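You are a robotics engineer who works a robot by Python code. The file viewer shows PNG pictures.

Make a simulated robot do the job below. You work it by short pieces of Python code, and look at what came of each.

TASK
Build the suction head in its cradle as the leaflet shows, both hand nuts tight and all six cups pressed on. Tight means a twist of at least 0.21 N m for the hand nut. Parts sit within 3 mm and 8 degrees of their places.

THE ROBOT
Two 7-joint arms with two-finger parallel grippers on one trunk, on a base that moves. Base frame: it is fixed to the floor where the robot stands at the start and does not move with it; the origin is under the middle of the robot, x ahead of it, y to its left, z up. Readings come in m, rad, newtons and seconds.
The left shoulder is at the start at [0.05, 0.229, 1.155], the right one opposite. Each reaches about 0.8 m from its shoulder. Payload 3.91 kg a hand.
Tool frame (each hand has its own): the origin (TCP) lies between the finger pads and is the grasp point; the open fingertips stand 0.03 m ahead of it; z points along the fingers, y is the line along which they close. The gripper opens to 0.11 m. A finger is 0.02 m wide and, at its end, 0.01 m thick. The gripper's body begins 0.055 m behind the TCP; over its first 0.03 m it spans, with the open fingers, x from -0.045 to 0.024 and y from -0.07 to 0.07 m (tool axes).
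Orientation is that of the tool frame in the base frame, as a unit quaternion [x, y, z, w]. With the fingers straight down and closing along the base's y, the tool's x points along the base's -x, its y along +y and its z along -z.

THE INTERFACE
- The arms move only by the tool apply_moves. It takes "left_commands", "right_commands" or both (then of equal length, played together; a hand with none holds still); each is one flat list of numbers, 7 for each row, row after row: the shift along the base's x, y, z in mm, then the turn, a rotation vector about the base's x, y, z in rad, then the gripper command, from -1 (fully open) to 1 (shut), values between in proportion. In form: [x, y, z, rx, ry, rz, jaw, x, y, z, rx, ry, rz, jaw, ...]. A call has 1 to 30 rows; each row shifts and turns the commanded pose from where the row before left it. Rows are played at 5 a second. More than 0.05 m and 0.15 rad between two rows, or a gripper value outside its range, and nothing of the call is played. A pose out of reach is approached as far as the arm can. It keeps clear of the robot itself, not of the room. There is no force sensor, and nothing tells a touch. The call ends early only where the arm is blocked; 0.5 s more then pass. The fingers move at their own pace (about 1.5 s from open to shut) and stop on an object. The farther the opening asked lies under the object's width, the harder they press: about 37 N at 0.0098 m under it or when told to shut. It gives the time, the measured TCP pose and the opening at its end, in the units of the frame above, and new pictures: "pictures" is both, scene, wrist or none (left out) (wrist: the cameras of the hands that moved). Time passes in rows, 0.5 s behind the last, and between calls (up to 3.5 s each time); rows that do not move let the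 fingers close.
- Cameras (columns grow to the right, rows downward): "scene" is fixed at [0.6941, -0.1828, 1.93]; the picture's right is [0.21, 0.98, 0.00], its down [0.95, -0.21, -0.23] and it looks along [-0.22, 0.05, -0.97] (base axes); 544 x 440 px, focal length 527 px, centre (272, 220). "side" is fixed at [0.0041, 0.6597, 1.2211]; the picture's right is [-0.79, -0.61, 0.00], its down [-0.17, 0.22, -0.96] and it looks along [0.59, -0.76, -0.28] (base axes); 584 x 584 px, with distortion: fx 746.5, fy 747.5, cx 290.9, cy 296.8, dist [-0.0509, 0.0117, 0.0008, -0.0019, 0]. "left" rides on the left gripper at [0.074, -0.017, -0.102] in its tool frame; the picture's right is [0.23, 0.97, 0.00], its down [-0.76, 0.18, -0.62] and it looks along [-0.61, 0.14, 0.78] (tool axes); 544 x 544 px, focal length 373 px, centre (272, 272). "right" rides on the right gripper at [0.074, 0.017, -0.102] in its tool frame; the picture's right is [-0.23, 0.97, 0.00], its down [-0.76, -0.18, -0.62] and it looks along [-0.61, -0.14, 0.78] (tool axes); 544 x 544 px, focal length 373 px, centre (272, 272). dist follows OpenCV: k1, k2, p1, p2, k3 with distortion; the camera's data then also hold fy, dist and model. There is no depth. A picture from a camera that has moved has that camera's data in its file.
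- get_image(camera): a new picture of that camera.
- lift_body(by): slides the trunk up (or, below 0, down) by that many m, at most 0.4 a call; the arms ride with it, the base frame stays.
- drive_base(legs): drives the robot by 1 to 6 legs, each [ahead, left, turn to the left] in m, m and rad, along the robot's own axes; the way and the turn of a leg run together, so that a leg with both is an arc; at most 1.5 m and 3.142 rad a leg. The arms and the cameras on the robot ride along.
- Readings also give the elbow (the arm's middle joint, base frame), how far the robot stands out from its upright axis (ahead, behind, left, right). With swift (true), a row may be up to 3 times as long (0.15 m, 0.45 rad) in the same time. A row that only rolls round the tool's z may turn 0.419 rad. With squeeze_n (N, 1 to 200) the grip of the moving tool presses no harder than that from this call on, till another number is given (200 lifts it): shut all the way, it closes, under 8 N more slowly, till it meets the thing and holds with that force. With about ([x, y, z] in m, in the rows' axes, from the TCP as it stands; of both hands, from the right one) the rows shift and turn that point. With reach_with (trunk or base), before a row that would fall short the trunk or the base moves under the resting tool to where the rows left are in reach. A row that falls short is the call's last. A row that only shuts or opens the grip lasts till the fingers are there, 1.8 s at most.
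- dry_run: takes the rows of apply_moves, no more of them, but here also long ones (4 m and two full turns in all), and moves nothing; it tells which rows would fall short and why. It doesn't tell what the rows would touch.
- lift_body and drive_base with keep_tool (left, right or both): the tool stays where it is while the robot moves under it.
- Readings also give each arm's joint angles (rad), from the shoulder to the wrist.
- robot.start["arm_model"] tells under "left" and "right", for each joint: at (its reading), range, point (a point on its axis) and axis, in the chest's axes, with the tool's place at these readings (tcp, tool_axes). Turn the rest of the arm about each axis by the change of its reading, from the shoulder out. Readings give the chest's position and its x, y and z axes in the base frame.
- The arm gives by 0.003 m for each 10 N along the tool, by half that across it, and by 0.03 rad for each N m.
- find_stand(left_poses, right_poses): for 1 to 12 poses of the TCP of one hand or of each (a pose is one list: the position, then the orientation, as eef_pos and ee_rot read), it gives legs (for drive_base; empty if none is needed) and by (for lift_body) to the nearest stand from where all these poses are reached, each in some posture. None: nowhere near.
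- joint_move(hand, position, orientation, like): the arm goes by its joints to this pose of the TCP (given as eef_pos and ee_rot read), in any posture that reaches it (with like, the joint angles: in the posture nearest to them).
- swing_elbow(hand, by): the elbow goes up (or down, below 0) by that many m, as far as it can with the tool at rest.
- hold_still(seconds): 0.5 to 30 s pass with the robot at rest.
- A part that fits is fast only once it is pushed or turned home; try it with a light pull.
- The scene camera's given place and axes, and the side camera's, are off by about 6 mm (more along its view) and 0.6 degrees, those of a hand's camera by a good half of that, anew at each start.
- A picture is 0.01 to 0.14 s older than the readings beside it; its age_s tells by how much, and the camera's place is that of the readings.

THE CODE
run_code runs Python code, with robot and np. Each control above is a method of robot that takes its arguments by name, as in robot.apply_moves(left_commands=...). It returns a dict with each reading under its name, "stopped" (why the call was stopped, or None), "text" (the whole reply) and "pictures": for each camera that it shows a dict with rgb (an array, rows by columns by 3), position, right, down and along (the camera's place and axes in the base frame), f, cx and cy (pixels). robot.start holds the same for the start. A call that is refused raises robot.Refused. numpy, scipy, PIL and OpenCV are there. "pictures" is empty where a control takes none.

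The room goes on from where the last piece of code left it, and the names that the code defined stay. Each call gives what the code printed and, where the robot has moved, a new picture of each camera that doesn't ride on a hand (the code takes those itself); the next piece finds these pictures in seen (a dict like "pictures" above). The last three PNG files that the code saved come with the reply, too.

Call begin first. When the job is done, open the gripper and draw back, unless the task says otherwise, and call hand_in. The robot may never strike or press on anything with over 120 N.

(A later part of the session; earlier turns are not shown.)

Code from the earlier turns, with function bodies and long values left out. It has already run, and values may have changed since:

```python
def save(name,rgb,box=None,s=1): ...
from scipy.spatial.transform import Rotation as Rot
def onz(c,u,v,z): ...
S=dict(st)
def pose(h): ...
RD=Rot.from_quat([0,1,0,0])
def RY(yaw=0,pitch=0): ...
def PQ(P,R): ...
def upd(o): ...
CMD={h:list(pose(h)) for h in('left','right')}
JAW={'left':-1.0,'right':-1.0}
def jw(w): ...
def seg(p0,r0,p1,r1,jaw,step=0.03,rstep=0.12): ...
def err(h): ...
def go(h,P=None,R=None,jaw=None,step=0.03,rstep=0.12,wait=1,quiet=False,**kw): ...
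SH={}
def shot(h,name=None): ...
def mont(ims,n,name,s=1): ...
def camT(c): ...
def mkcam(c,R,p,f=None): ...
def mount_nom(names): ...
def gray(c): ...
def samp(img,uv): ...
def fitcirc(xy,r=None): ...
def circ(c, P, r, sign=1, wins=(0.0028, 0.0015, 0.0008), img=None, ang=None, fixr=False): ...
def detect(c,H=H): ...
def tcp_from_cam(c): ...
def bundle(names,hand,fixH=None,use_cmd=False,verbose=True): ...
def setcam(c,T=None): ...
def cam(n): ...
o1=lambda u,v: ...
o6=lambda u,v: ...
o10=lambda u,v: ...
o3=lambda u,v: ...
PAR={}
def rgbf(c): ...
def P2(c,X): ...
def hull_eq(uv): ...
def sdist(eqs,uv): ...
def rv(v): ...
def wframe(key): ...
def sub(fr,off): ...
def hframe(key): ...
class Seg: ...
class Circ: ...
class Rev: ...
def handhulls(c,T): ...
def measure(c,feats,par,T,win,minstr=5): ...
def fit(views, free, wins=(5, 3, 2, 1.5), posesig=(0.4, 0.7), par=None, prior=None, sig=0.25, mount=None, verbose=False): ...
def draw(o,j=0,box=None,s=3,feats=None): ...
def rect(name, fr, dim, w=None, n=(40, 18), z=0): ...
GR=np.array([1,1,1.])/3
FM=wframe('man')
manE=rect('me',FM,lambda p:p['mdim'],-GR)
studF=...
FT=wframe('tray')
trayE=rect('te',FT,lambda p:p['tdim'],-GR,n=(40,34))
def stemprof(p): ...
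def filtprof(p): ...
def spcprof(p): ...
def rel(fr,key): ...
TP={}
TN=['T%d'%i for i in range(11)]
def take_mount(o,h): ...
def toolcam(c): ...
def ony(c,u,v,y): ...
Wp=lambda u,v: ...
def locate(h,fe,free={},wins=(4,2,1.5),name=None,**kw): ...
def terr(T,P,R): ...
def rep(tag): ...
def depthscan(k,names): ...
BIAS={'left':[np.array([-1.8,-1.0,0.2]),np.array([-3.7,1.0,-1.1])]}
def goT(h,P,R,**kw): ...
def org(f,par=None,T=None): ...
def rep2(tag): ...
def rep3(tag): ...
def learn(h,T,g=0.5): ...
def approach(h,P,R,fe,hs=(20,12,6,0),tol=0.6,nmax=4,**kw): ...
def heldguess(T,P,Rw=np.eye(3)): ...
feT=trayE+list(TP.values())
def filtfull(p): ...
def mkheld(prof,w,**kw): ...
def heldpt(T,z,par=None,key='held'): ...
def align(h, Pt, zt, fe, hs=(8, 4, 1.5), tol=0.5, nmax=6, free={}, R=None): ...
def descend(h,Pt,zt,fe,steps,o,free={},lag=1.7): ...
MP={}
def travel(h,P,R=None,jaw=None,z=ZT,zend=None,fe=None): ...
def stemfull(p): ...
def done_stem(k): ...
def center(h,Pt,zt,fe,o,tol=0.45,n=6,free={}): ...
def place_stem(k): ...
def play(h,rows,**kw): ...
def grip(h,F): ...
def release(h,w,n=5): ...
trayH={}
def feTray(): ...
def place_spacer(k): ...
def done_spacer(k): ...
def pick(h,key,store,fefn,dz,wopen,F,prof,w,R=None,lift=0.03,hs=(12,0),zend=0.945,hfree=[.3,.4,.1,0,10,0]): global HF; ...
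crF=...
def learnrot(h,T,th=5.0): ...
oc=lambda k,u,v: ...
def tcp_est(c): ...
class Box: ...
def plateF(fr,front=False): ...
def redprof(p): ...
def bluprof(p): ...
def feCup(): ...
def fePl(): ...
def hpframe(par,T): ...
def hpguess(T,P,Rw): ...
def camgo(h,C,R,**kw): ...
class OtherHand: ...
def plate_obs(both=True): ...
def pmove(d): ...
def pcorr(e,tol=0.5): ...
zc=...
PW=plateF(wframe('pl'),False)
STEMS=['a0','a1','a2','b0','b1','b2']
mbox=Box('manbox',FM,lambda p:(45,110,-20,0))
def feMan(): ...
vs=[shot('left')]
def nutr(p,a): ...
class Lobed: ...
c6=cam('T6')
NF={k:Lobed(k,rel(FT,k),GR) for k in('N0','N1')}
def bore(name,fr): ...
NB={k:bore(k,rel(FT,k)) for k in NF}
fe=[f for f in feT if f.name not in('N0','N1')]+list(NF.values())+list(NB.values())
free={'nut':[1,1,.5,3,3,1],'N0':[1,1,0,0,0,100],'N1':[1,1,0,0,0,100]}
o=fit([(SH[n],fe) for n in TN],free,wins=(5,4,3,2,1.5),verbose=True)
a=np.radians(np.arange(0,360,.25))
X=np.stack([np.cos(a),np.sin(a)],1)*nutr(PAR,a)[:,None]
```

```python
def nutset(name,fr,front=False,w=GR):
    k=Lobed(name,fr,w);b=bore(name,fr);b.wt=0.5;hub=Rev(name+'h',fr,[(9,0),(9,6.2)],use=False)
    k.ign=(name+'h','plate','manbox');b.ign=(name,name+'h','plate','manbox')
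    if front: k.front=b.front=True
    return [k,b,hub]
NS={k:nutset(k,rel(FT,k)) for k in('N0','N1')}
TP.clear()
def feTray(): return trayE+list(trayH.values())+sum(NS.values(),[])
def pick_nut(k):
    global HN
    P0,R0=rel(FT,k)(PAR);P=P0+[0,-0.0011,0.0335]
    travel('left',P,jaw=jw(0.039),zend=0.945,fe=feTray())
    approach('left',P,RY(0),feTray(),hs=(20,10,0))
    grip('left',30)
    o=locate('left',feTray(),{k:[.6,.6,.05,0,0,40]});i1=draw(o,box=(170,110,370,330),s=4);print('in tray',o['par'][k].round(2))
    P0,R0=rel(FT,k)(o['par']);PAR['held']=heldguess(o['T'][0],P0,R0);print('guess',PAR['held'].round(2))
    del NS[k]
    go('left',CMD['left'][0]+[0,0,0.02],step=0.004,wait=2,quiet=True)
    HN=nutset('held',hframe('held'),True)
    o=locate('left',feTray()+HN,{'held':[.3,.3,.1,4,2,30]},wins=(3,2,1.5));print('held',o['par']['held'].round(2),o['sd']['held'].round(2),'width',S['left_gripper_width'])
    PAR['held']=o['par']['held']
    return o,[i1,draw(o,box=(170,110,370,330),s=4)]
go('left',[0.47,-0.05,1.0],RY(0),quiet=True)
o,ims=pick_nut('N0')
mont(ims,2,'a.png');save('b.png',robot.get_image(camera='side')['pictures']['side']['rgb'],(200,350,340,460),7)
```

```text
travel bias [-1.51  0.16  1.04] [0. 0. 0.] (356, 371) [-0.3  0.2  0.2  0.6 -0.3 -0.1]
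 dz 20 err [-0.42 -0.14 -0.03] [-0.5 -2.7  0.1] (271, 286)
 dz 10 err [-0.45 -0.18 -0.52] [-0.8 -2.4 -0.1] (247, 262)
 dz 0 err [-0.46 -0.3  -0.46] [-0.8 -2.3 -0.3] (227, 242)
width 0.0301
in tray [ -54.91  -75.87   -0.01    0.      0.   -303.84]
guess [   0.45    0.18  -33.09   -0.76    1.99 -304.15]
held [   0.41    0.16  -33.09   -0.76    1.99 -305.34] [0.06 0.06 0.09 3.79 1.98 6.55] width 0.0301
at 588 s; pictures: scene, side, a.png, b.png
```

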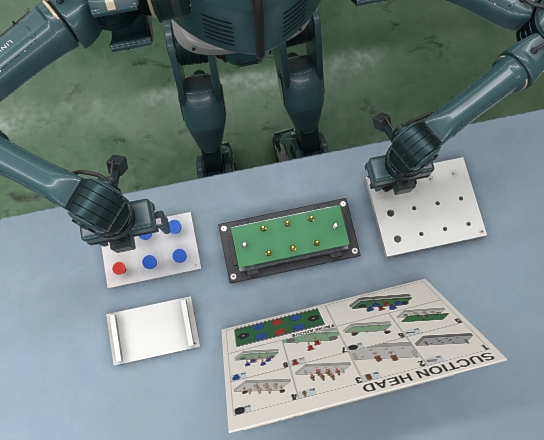

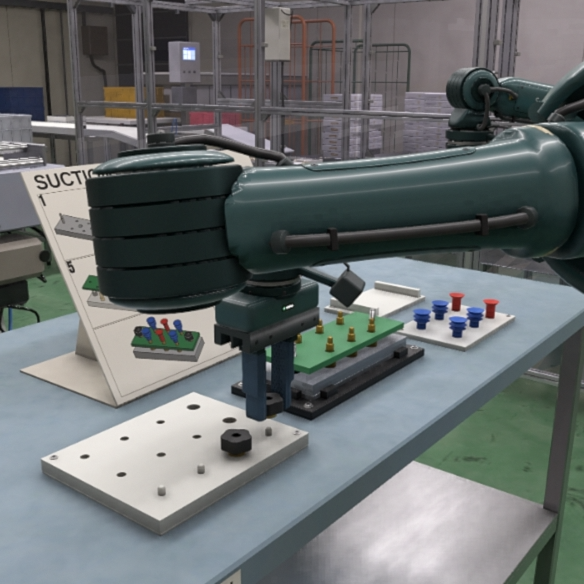

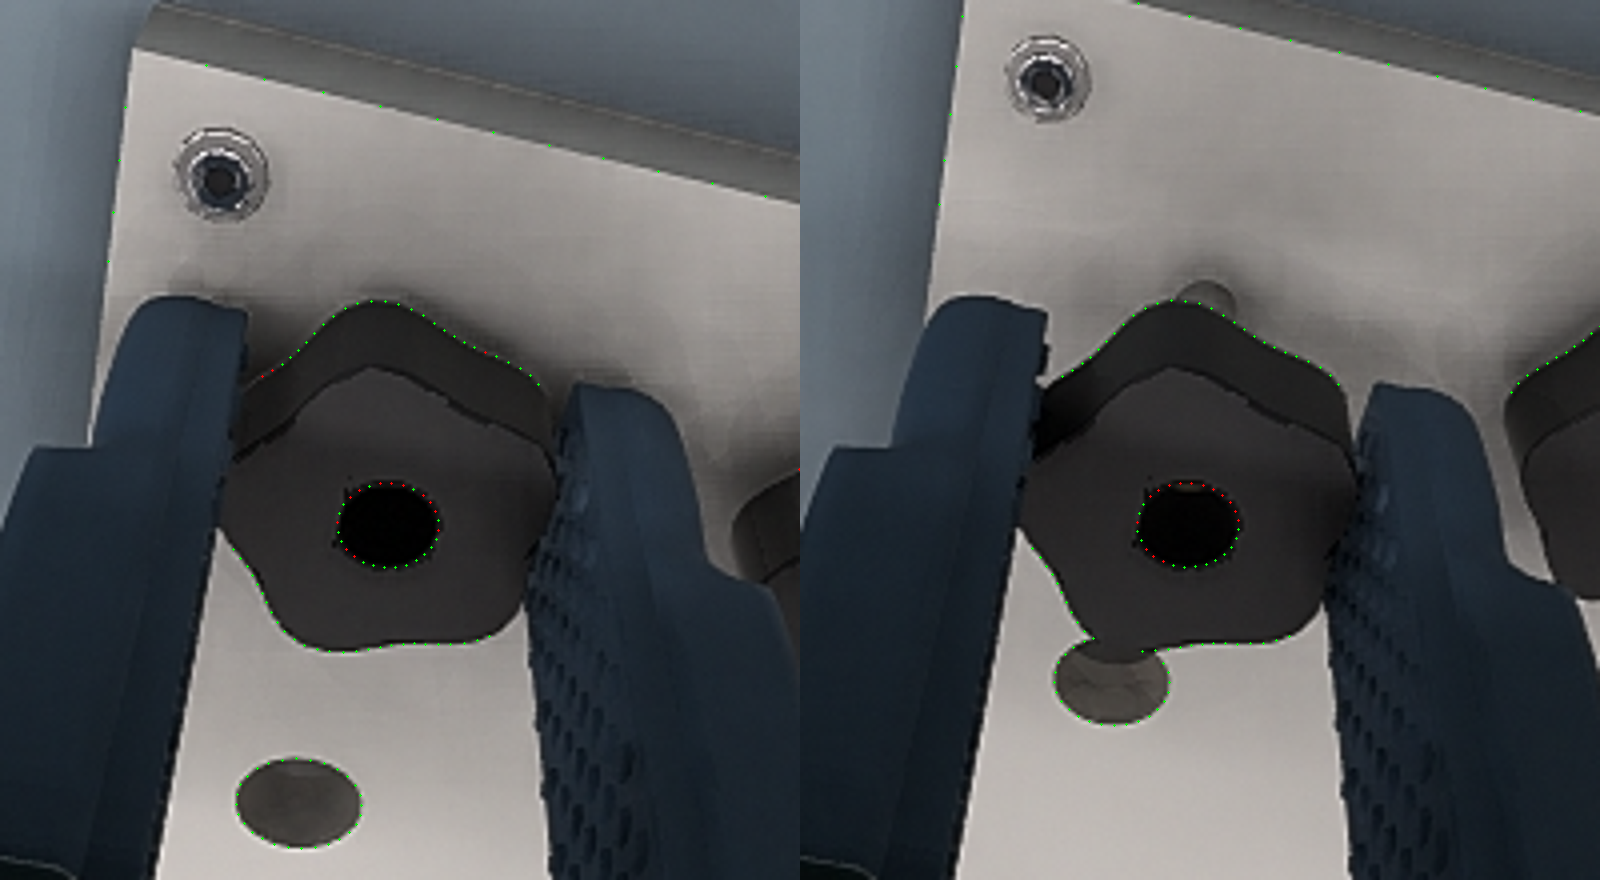

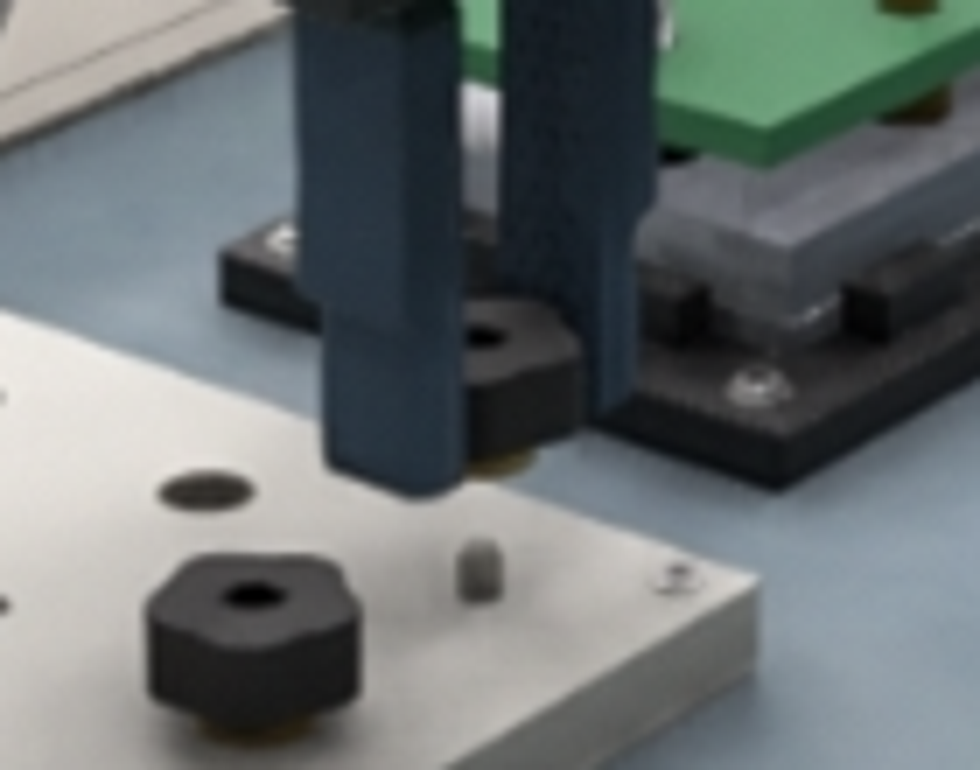

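```python
def yaw_of(R): 
    v=(R*RD.inv()).apply([1,0,0]);return np.degrees(np.arctan2(v[1],v[0]))
def spin(h,deg,dz=0,step=8.0,off=(0,0,0),wait=2,jaw=None,**kw):
    # turn about the vertical through the point `off` (held-frame mm)
    n=max(1,int(np.ceil(abs(deg)/step)));jaw=JAW[h] if jaw is None else jaw
    v=(CMD[h][1]*RD.inv()).apply(np.array(off,float))*[1,1,0];dR=Rot.from_euler('z',deg/n,degrees=True);rows=[]
    for i in range(n):
        v2=dR.apply(v);rows.append([*(v-v2)[:2],dz/n,0,0,np.radians(deg/n),jaw]);v=v2
    return play(h,rows+[[0]*6+[jaw]]*wait,**kw)
def feN(): return feMan()+feTray()+feCup()
Ps=org(studF['L'])
travel('left',Ps,zend=0.975,fe=feN()+HN)
print(S['left_joint angles'])
j7=S['left_joint angles'][6];Y0=float(np.floor(np.degrees(2.85-j7)/5)*5);print('start yaw',Y0)
spin('left',Y0)
print(S['left_joint angles'],err('left'))
o=locate('left',feN()+HN,wins=(5,3,1.5));learn('left',o['T'][0],0.85);learnrot('left',o['T'][0]);print(terr(o['T'][0],*CMD['left']),o['n'])
save('a.png',draw(o))
```

```text
travel bias [-2.02  0.2   1.57] [0. 0. 0.] (409, 445) [-0.5 -0.   0.   0.5  0.2  0.1]
[1.59, 0.497, -1.566, 1.716, -1.55, 1.587, -1.922]
start yaw 270.0
[1.6, 0.499, -1.583, 1.716, -1.545, 1.569, 2.787] (array([-0.322 ,  0.9264,  0.9565]), array([-0.    , -0.    , -2.8289]))
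(array([-1.6543, -0.2287,  0.8282]), array([ 0.117 , -0.6969, -2.9308])) [(227, 256)]
at 600 s; pictures: scene, side, a.png
```

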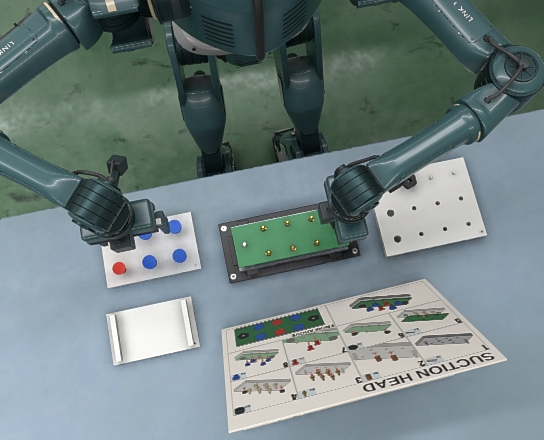

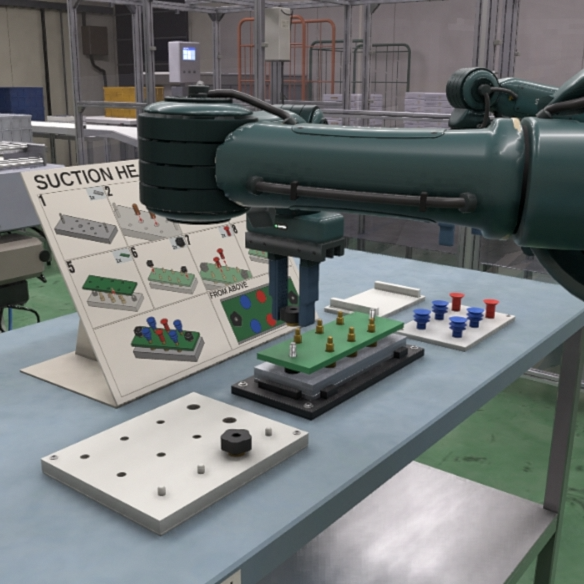

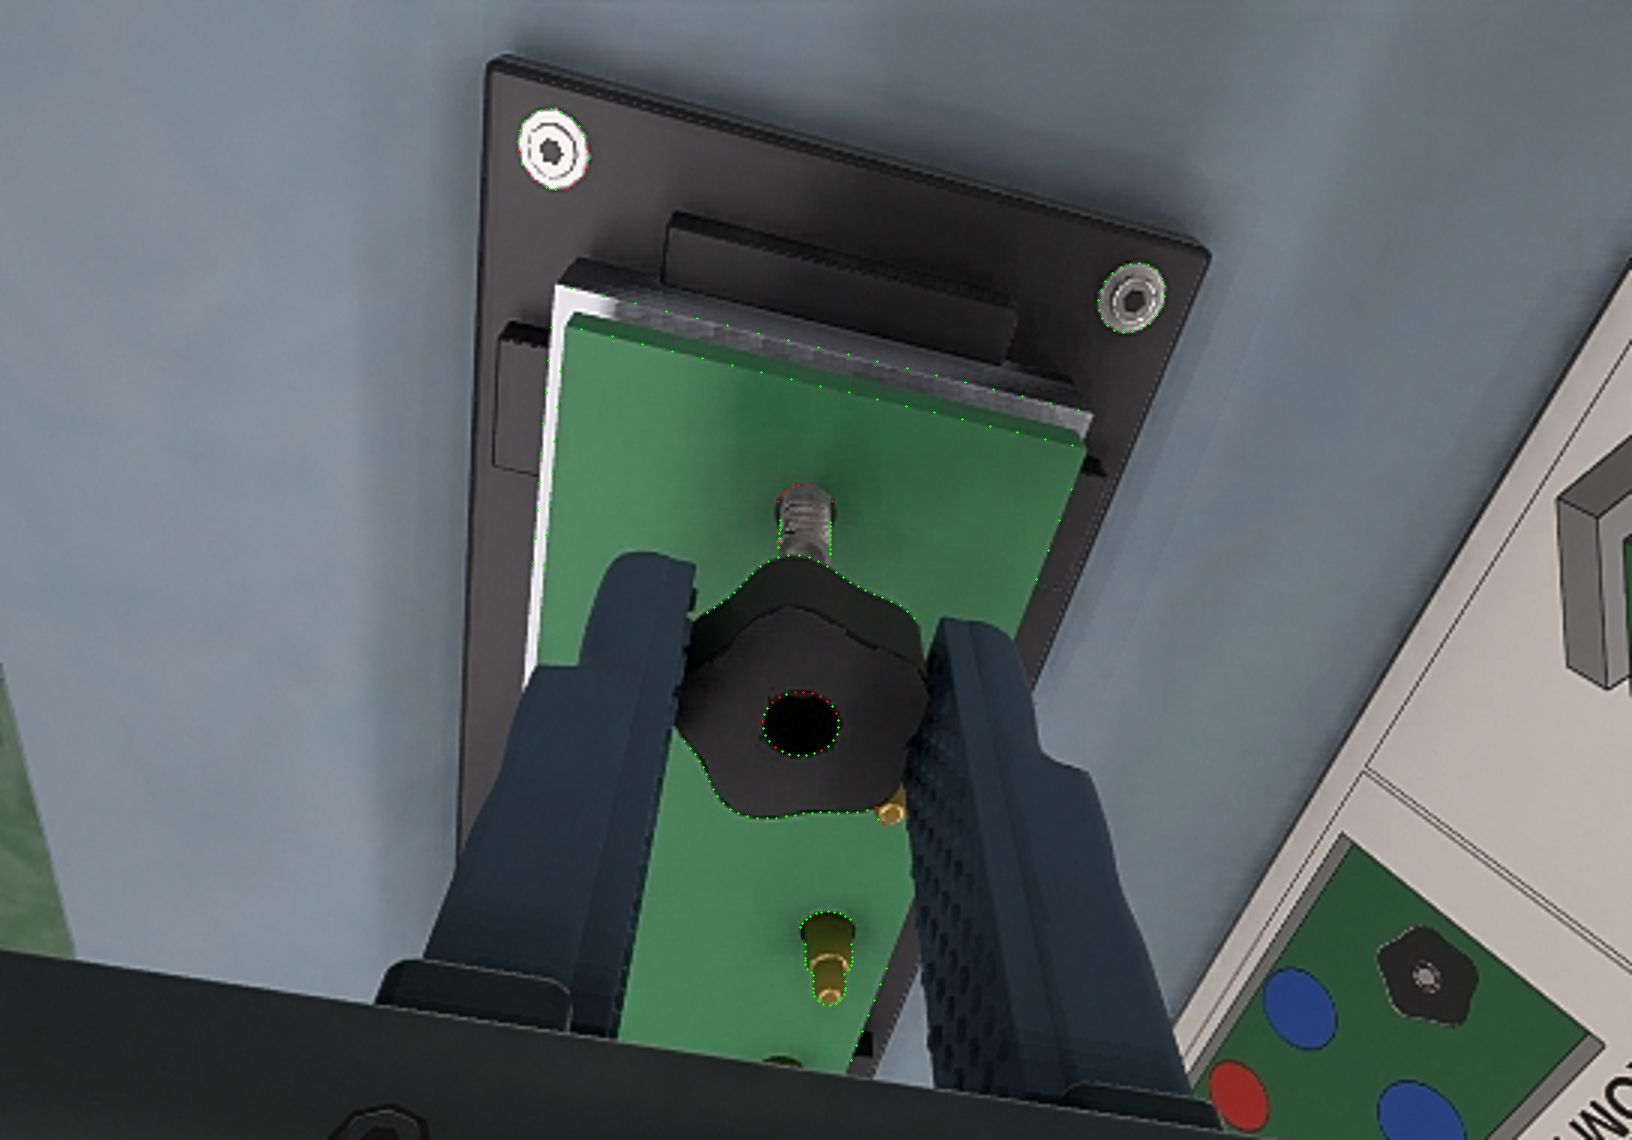

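```python
Pt=Ps+[0,0,0.035];fe=feN()+HN
o=align('left',Pt,0,fe,hs=(9,4,1.5),tol=0.5,R=RY(Y0))
o,ok=descend('left',Pt,0,fe,[0,-1,-2,-3,-4,-5,-6,-8,-10],o,lag=1.6)
save('a.png',draw(o));save('b.png',robot.get_image(camera='side')['pictures']['side']['rgb'],(230,290,370,400),7)
```

```text
hover 9 tip [ 0.54 -0.06  8.46] rot [-0.  -0.3 -4.6] (204, 226) 
 hover 4 tip [-0.67  0.19  4.28] rot [-0.1  0.2 -4.9] (182, 209) 
 hover 1.5 tip [-0.    0.18  2.03] rot [ 0.2  0.2 -4.5] (177, 206) 
 down 0 tip [ 0.02  0.33 -0.36] rot [-0.1 -0.7 -4.2] (170, 205) 
 down -1 tip [-0.03  0.18 -1.51] rot [-0.1 -0.9 -4.4] (168, 205) 
 down -2 tip [-0.04 -0.63 -2.55] rot [ 0.  -0.4 -4.4] (170, 203) 
 down -3 tip [-0.11 -0.63 -2.54] rot [-0.1 -0.4 -4.6] (167, 202) 
 down -4 tip [-0.14 -0.66 -3.7 ] rot [ 0.3 -0.8 -4.3] (166, 201) 
 down -5 tip [-0.1  -0.58 -4.87] rot [-0.4 -1.1 -4.3] (159, 199) 
 down -6 tip [-0.04 -0.56 -5.87] rot [-0.4 -0.8 -4.4] (153, 194) 
 down -8 tip [-0.06 -0.59 -8.17] rot [-0.4 -0.7 -3.7] (146, 189) 
 down -10 tip [ -0.05  -0.07 -10.49] rot [ 0.1 -0.  -4.4] (144, 187)
at 609 s; pictures: scene, side, a.png, b.png
```

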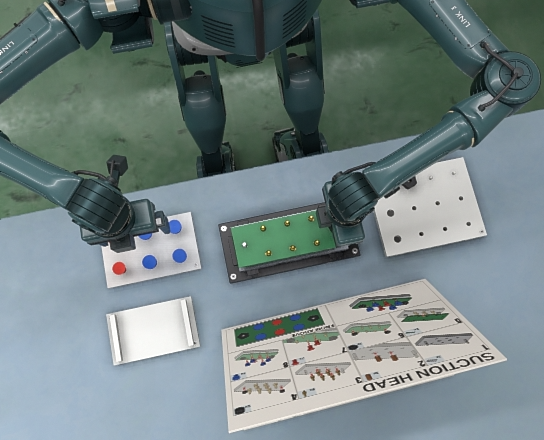

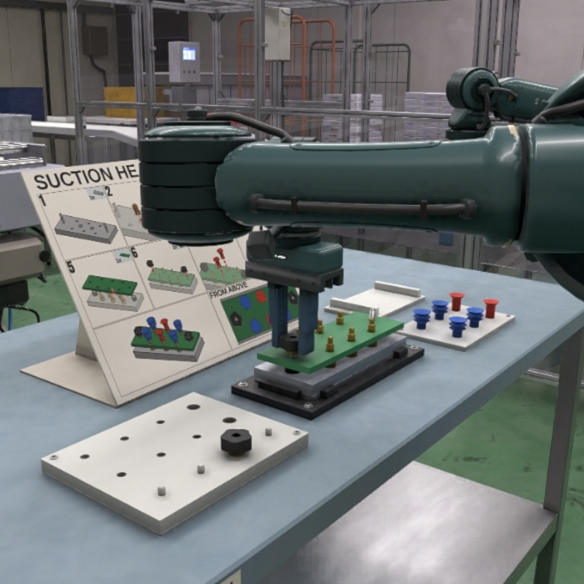

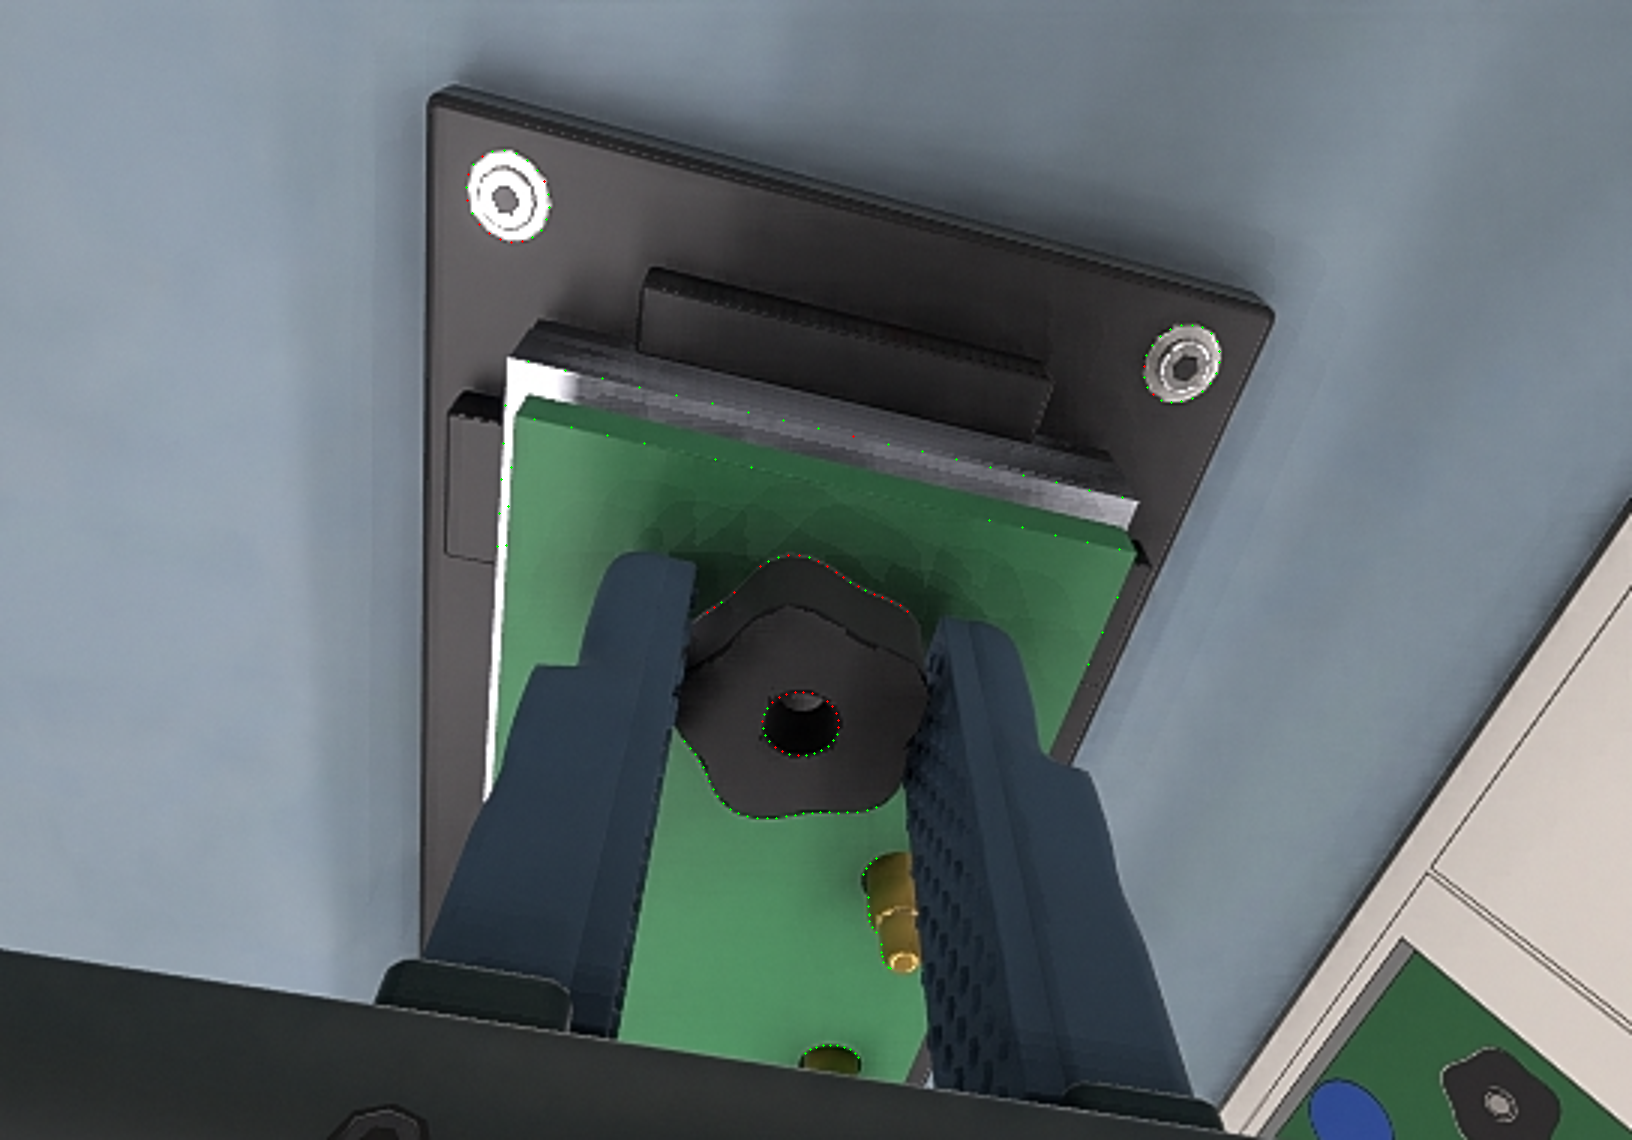

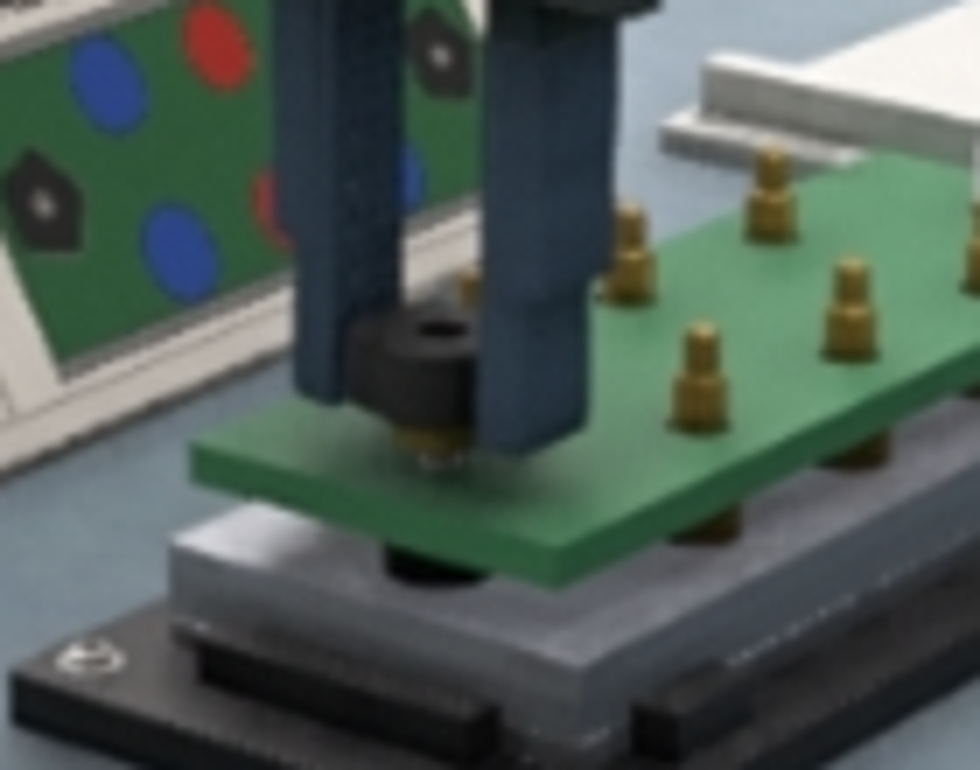

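```python
o,ok=descend('left',Pt,0,fe,[-11.5,-12.5,-13.5,-14.5,-15.5],o,lag=1.6)
print(CMD['left'][0],BIAS['left'])
```

```text
down -11.5 tip [ -0.04  -0.07 -10.46] rot [-0.2 -0.3 -4.6] (140, 185) 
 down -12.5 tip [ -0.04  -0.06 -10.44] rot [-0.2 -0.4 -4.6] (138, 185) 
 LAG
[ 0.5161 -0.0052  0.9372] [array([-1.7797, -0.138 ,  0.6961]), array([0., 0., 0.])]
at 610 s; pictures: scene, side
```

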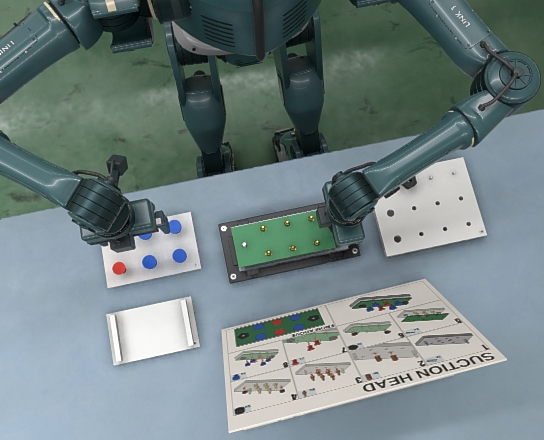

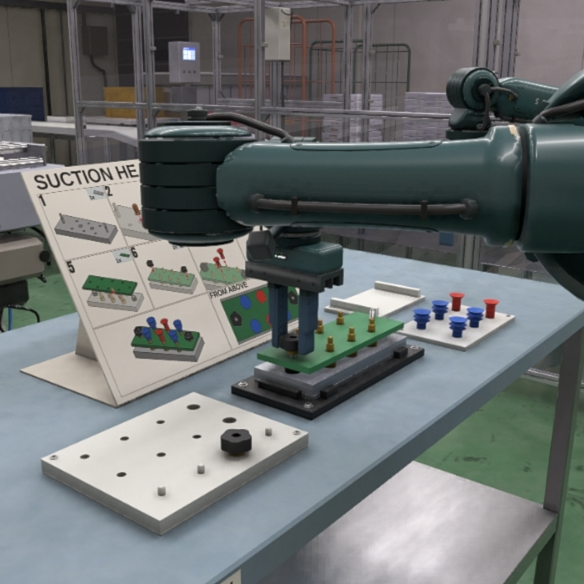

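```python
def nutstate(tag,Pt,free={'held':[.1,.1,.3,0,0,60]}):
    o=locate('left',fe,free);T=o['T'][0];e=(heldpt(T,0,o['par'])-Pt)*1000;r=(T[1]*CMD['left'][1].inv()).as_rotvec()*1000
    print(tag,'yaw %.1f'%yaw_of(T[1]),'j7',S['left_joint angles'][6],'nut',e.round(2),'pos lag',((T[0]-CMD['left'][0])*1000-BIAS['left'][0]).round(1),'rot lag',r.round(1),'held',o['par']['held'][[2,5]].round(2),o['n'][0],'w',S['left_gripper_width'])
    o['e']=e;o['rl']=r[2];return o
ims=[]
for i in range(6):
    spin('left',-54,dz=-0.15,step=6,off=PAR['held'][:3]);o=nutstate(i,Pt);PAR['held'][[2,5]]=o['par']['held'][[2,5]];ims.append(draw(o,s=1))
    if o['rl']>12: break
mont(ims,3,'a.png')
```

```text
0 yaw -143.9 j7 1.848 nut [ -0.12  -0.13 -10.59] pos lag [-0.1 -0.1  2.1] rot lag [-0.4 -1.   1.7] held [ -33.07 -303.28] (291, 372) w 0.0301
1 yaw 161.9 j7 0.902 nut [ -0.17  -0.1  -10.69] pos lag [-0.2 -0.1  2.1] rot lag [-0.2 -1.5 -1.8] held [ -33.08 -302.68] (265, 332) w 0.0301
2 yaw 108.3 j7 -0.033 nut [ -0.1   -0.09 -10.78] pos lag [-0.1  0.1  2.2] rot lag [-6.9 -1.3  5.2] held [ -33.11 -306.73] (201, 253) w 0.0301
3 yaw 53.8 j7 -0.984 nut [ -0.14  -0.02 -10.95] pos lag [0.  0.2 2.2] rot lag [-6.1  3.2 -2.8] held [ -33.11 -305.73] (234, 309) w 0.0301
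4 yaw -0.2 j7 -1.923 nut [ -0.09  -0.03 -11.11] pos lag [-0.  -0.1  2.1] rot lag [ 0.5  2.9 -2.7] held [ -33.06 -300.87] (358, 393) w 0.0301
5 yaw -54.4 j7 -2.871 nut [  0.02  -0.09 -11.52] pos lag [ 0.1 -0.2  1.9] rot lag [ 3.2  2.7 -6.1] held [ -33.07 -300.7 ] (303, 338) w 0.0301
at 624 s; pictures: scene, side, a.png
```

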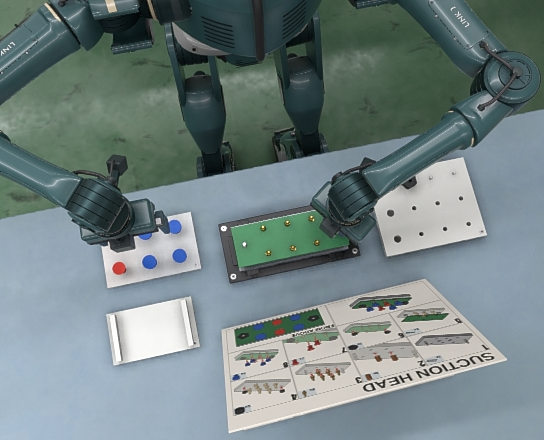

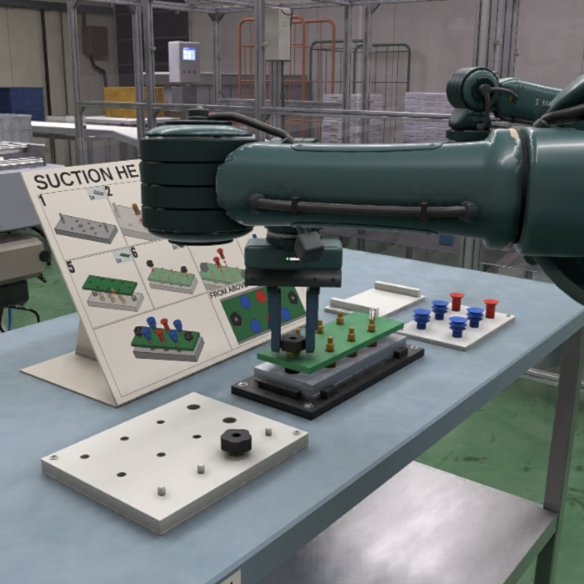

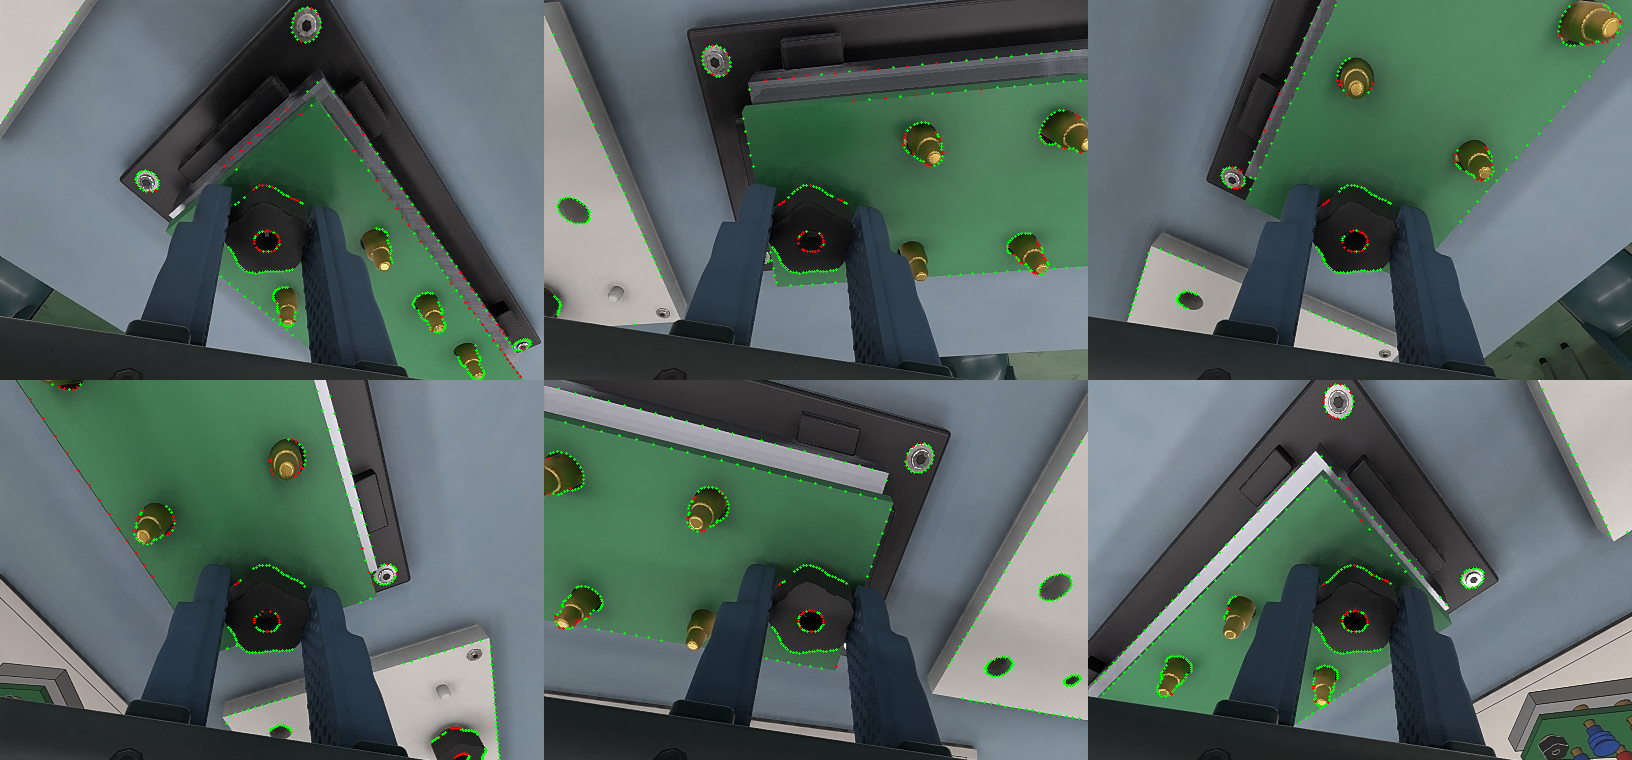

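```python
def regrip(Pt,znut,Ytop,F=20):
    # open, wind back to Ytop (deg, unwrapped through joint 7), close again
    release('left',0.042,4)
    b=BIAS['left'][0];go('left',Pt+[0,0,(znut+33.1)*1e-3]-b*1e-3,wait=0,quiet=True)
    d=np.degrees(2.80-S['left_joint angles'][6]);d=36*np.floor((d+1)/36) if Ytop is None else Ytop
    spin('left',d,step=8,wait=2)
    PAR['held'][5]=((PAR['held'][5]/1000-np.radians(d)+np.pi/5)%(2*np.pi/5)-np.pi/5)*1000
    R=RY(yaw_of(CMD['left'][1]))
    o=locate('left',feN());learnrot('left',o['T'][0],4.5);learn('left',o['T'][0],0.4)
    P=Pt+[0,0,(znut+33.1)*1e-3]-(R*RD.inv()).apply([0,0.0002,0])
    for i in range(4):
        goT('left',P,R,wait=2,quiet=True);o=locate('left',feN());e=terr(o['T'][0],P,R)[0]
        if np.abs(e[:2]).max()<0.6 and abs(e[2])<0.9: break
        learn('left',o['T'][0],0.5)
    grip('left',F)
    o=locate('left',feN());yw=PAR['held'][5];PAR['held']=heldguess(o['T'][0],Pt+[0,0,znut*1e-3],(R*RD.inv()).as_matrix());PAR['held'][5]=yw
    o=nutstate(' regrip',Pt,{'held':[.05,.05,.4,0,0,80]});PAR['held']=o['par']['held'];return o
def rundown(Pt,o,zstop=-14.75):
    while True:
        room=np.degrees(S['left_joint angles'][6]+2.90);need=(o['e'][2]-zstop)/1.25*360
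        if need<6: return o
        if room<10: o=regrip(Pt,o['e'][2],None);continue
        d=min(room,need,108)
        spin('left',-d,dz=-1.25*d/360,step=7,off=PAR['held'][:3]);o=nutstate('run',Pt);slip=o['par']['held'][5]-PAR['held'][5];PAR['held'][[2,5]]=o['par']['held'][[2,5]]
        if o['rl']>12 or abs(slip)>40: print('resistance');return o
o=rundown(Pt,o,-14.6)
save('a.png',draw(o,s=2))
```

```text
opened 0.0414
width 0.0297
 regrip yaw -90.3 j7 2.791 nut [ -0.01  -0.02 -11.39] pos lag [-0.2 -0.4 -0.5] rot lag [ 1.7 -3.2 -5.7] held [-32.44 317.99] (145, 176) w 0.0297
run yaw 162.2 j7 0.911 nut [ -0.54  -0.03 -11.65] pos lag [-0.6 -0.2 -0.3] rot lag [-3.6 -2.8  2.9] held [-32.59 316.72] (212, 317) w 0.0297
run yaw 53.8 j7 -0.984 nut [ -0.14   0.69 -12.28] pos lag [-0.1  0.3 -0.4] rot lag [ 2.4  4.8 -2.9] held [-32.69 322.67] (223, 305) w 0.0297
run yaw -54.2 j7 -2.866 nut [ -0.1    0.6  -12.01] pos lag [-0.1  0.2  0.1] rot lag [ 4.6 -0.4 -4.4] held [-32.6  326.11] (223, 325) w 0.0297
opened 0.0416
width 0.0297
 regrip yaw -90.3 j7 2.779 nut [  0.    -0.01 -12.49] pos lag [ 0.1 -0.3  0.2] rot lag [ 2.2  3.5 -5.4] held [ -33.77 -305.17] (113, 163) w 0.0297
run yaw 161.8 j7 0.902 nut [ -0.15   0.45 -12.41] pos lag [-0.3  0.2  0.7] rot lag [ 3.1 -2.  -3.1] held [ -33.87 -303.1 ] (229, 313) w 0.0297
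run yaw 53.8 j7 -0.984 nut [ -0.04   0.33 -12.47] pos lag [-0.1  0.3  1.2] rot lag [-4.8 -0.1 -3.3] held [ -33.97 -298.73] (206, 300) w 0.0297
run yaw -54.4 j7 -2.873 nut [ -0.06   0.69 -13.17] pos lag [-0.   0.5  0.7] rot lag [-0.2  3.5 -7.8] held [ -33.85 -304.06] (235, 326) w 0.0297
opened 0.0416
width 0.0296
 regrip yaw -90.4 j7 2.777 nut [  0.     0.01 -13.7 ] pos lag [ 0.1 -0.3 -0.2] rot lag [-0.7  2.4 -6.3] held [-33.47 323.45] (107, 161) w 0.0296
run yaw 161.6 j7 0.897 nut [  0.19   0.43 -13.31] pos lag [0.2 0.  0.7] rot lag [ 2.8 -0.8 -7.8] held [-33.57 327.32] (249, 310) w 0.0296
run yaw 53.4 j7 -0.991 nut [ -0.09   0.9  -14.31] pos lag [-0.2  0.6  0.1] rot lag [ -0.9  -2.2 -11. ] held [-33.61 329.91] (242, 300) w 0.0296
run yaw -31.3 j7 -2.471 nut [ -0.24   0.63 -13.98] pos lag [-0.2  0.4  0.7] rot lag [-2.   3.1 -6.9] held [-33.54 333.28] (229, 290) w 0.0296
run yaw -56.0 j7 -2.902 nut [ -0.1    0.77 -14.34] pos lag [-0.   0.5  0.4] rot lag [-1.1  3.5 -8.4] held [-33.53 327.62] (216, 317) w 0.0296
opened 0.0419
width 0.0299
 regrip yaw -91.4 j7 2.758 nut [ -0.02  -0.01 -14.71] pos lag [-0.1  0.1  1. ] rot lag [-2.  -0.9  1.1] held [ -34.42 -310.38] (120, 162) w 0.0299
at 718 s; pictures: scene, side, a.png
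```

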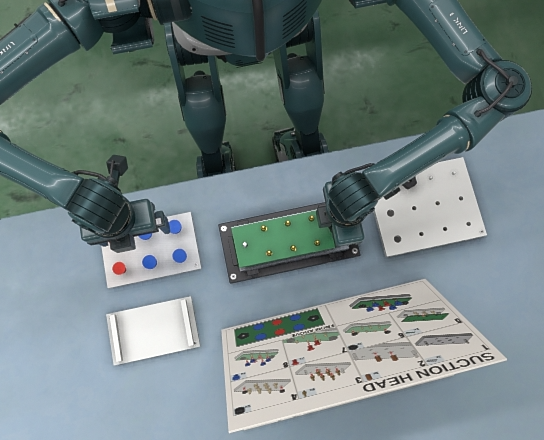

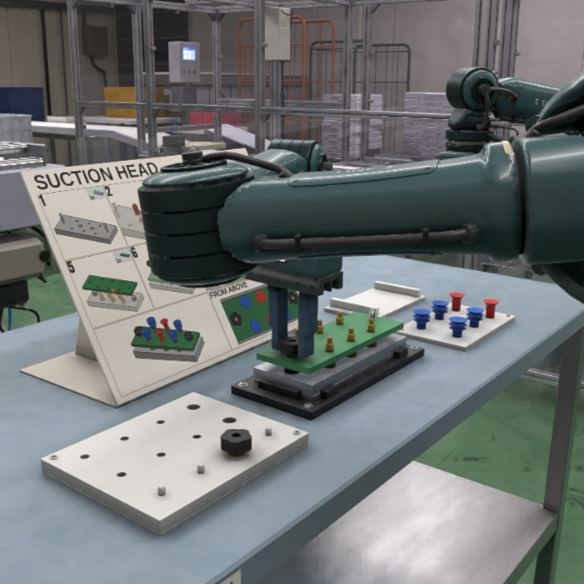

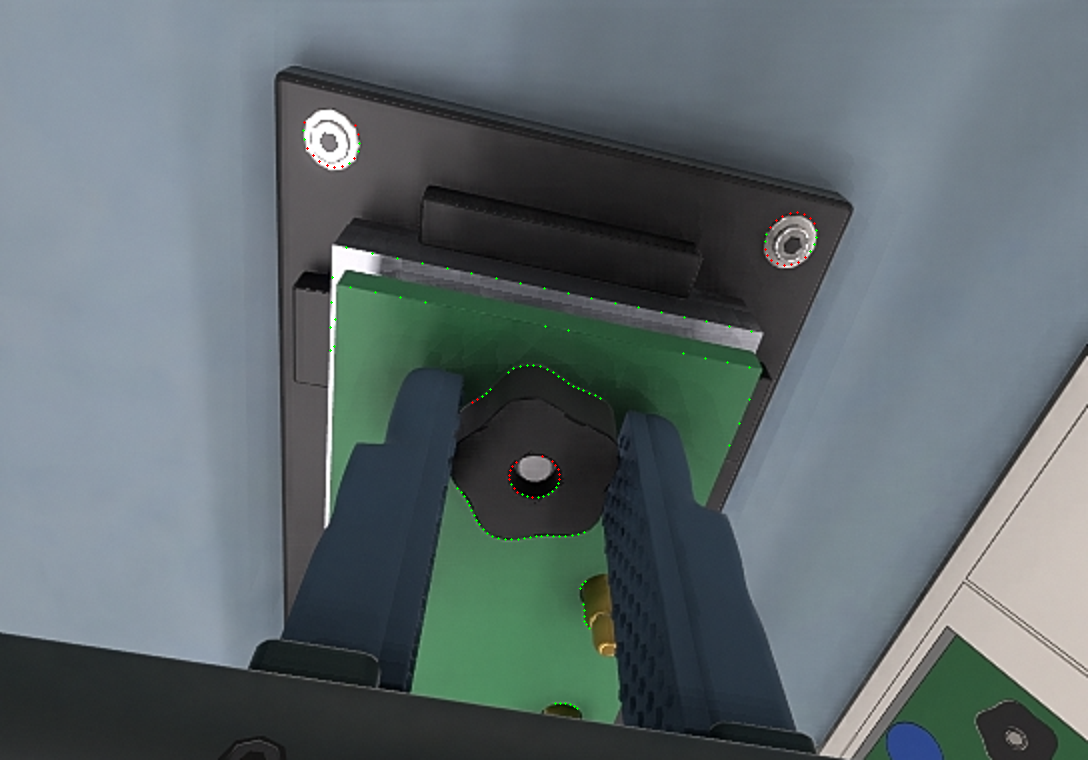

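```python
camgo('right',[0.40,-0.27,1.07],RY(50,20),wait=3)
def refit(views,extra={}):
    free={'man':[1,1,0,0,0,6],'pl':[1,1,.1,0,0,6]};free.update(extra)
    o=fit(views,free,wins=(4,3,2,1.5));PAR.update({k:o['par'][k] for k in free})
    print('man',PAR['man'].round(2),'pl',PAR['pl'].round(2),o['n']);return o
cl=shot('left');cr=shot('right')
o=refit([(cl,feN()+HN),(cr,feN()+[OtherHand('left')])])
save('a.png',draw(o,1));save('b.png',draw(o,0,s=2))
```

```text
right at [ 0.4752 -0.2023  1.0041] err mm [ 2.1  1.9 -0.8] mrad [-5.  3.  1.] w 0.0997
man [514.34 -95.05 882.31   0.     0.     0.1 ] pl [514.24 -94.63 902.19  -0.39  -0.18  -0.61] [(142, 164), (323, 352)]
at 720 s; pictures: scene, side, a.png, b.png
```

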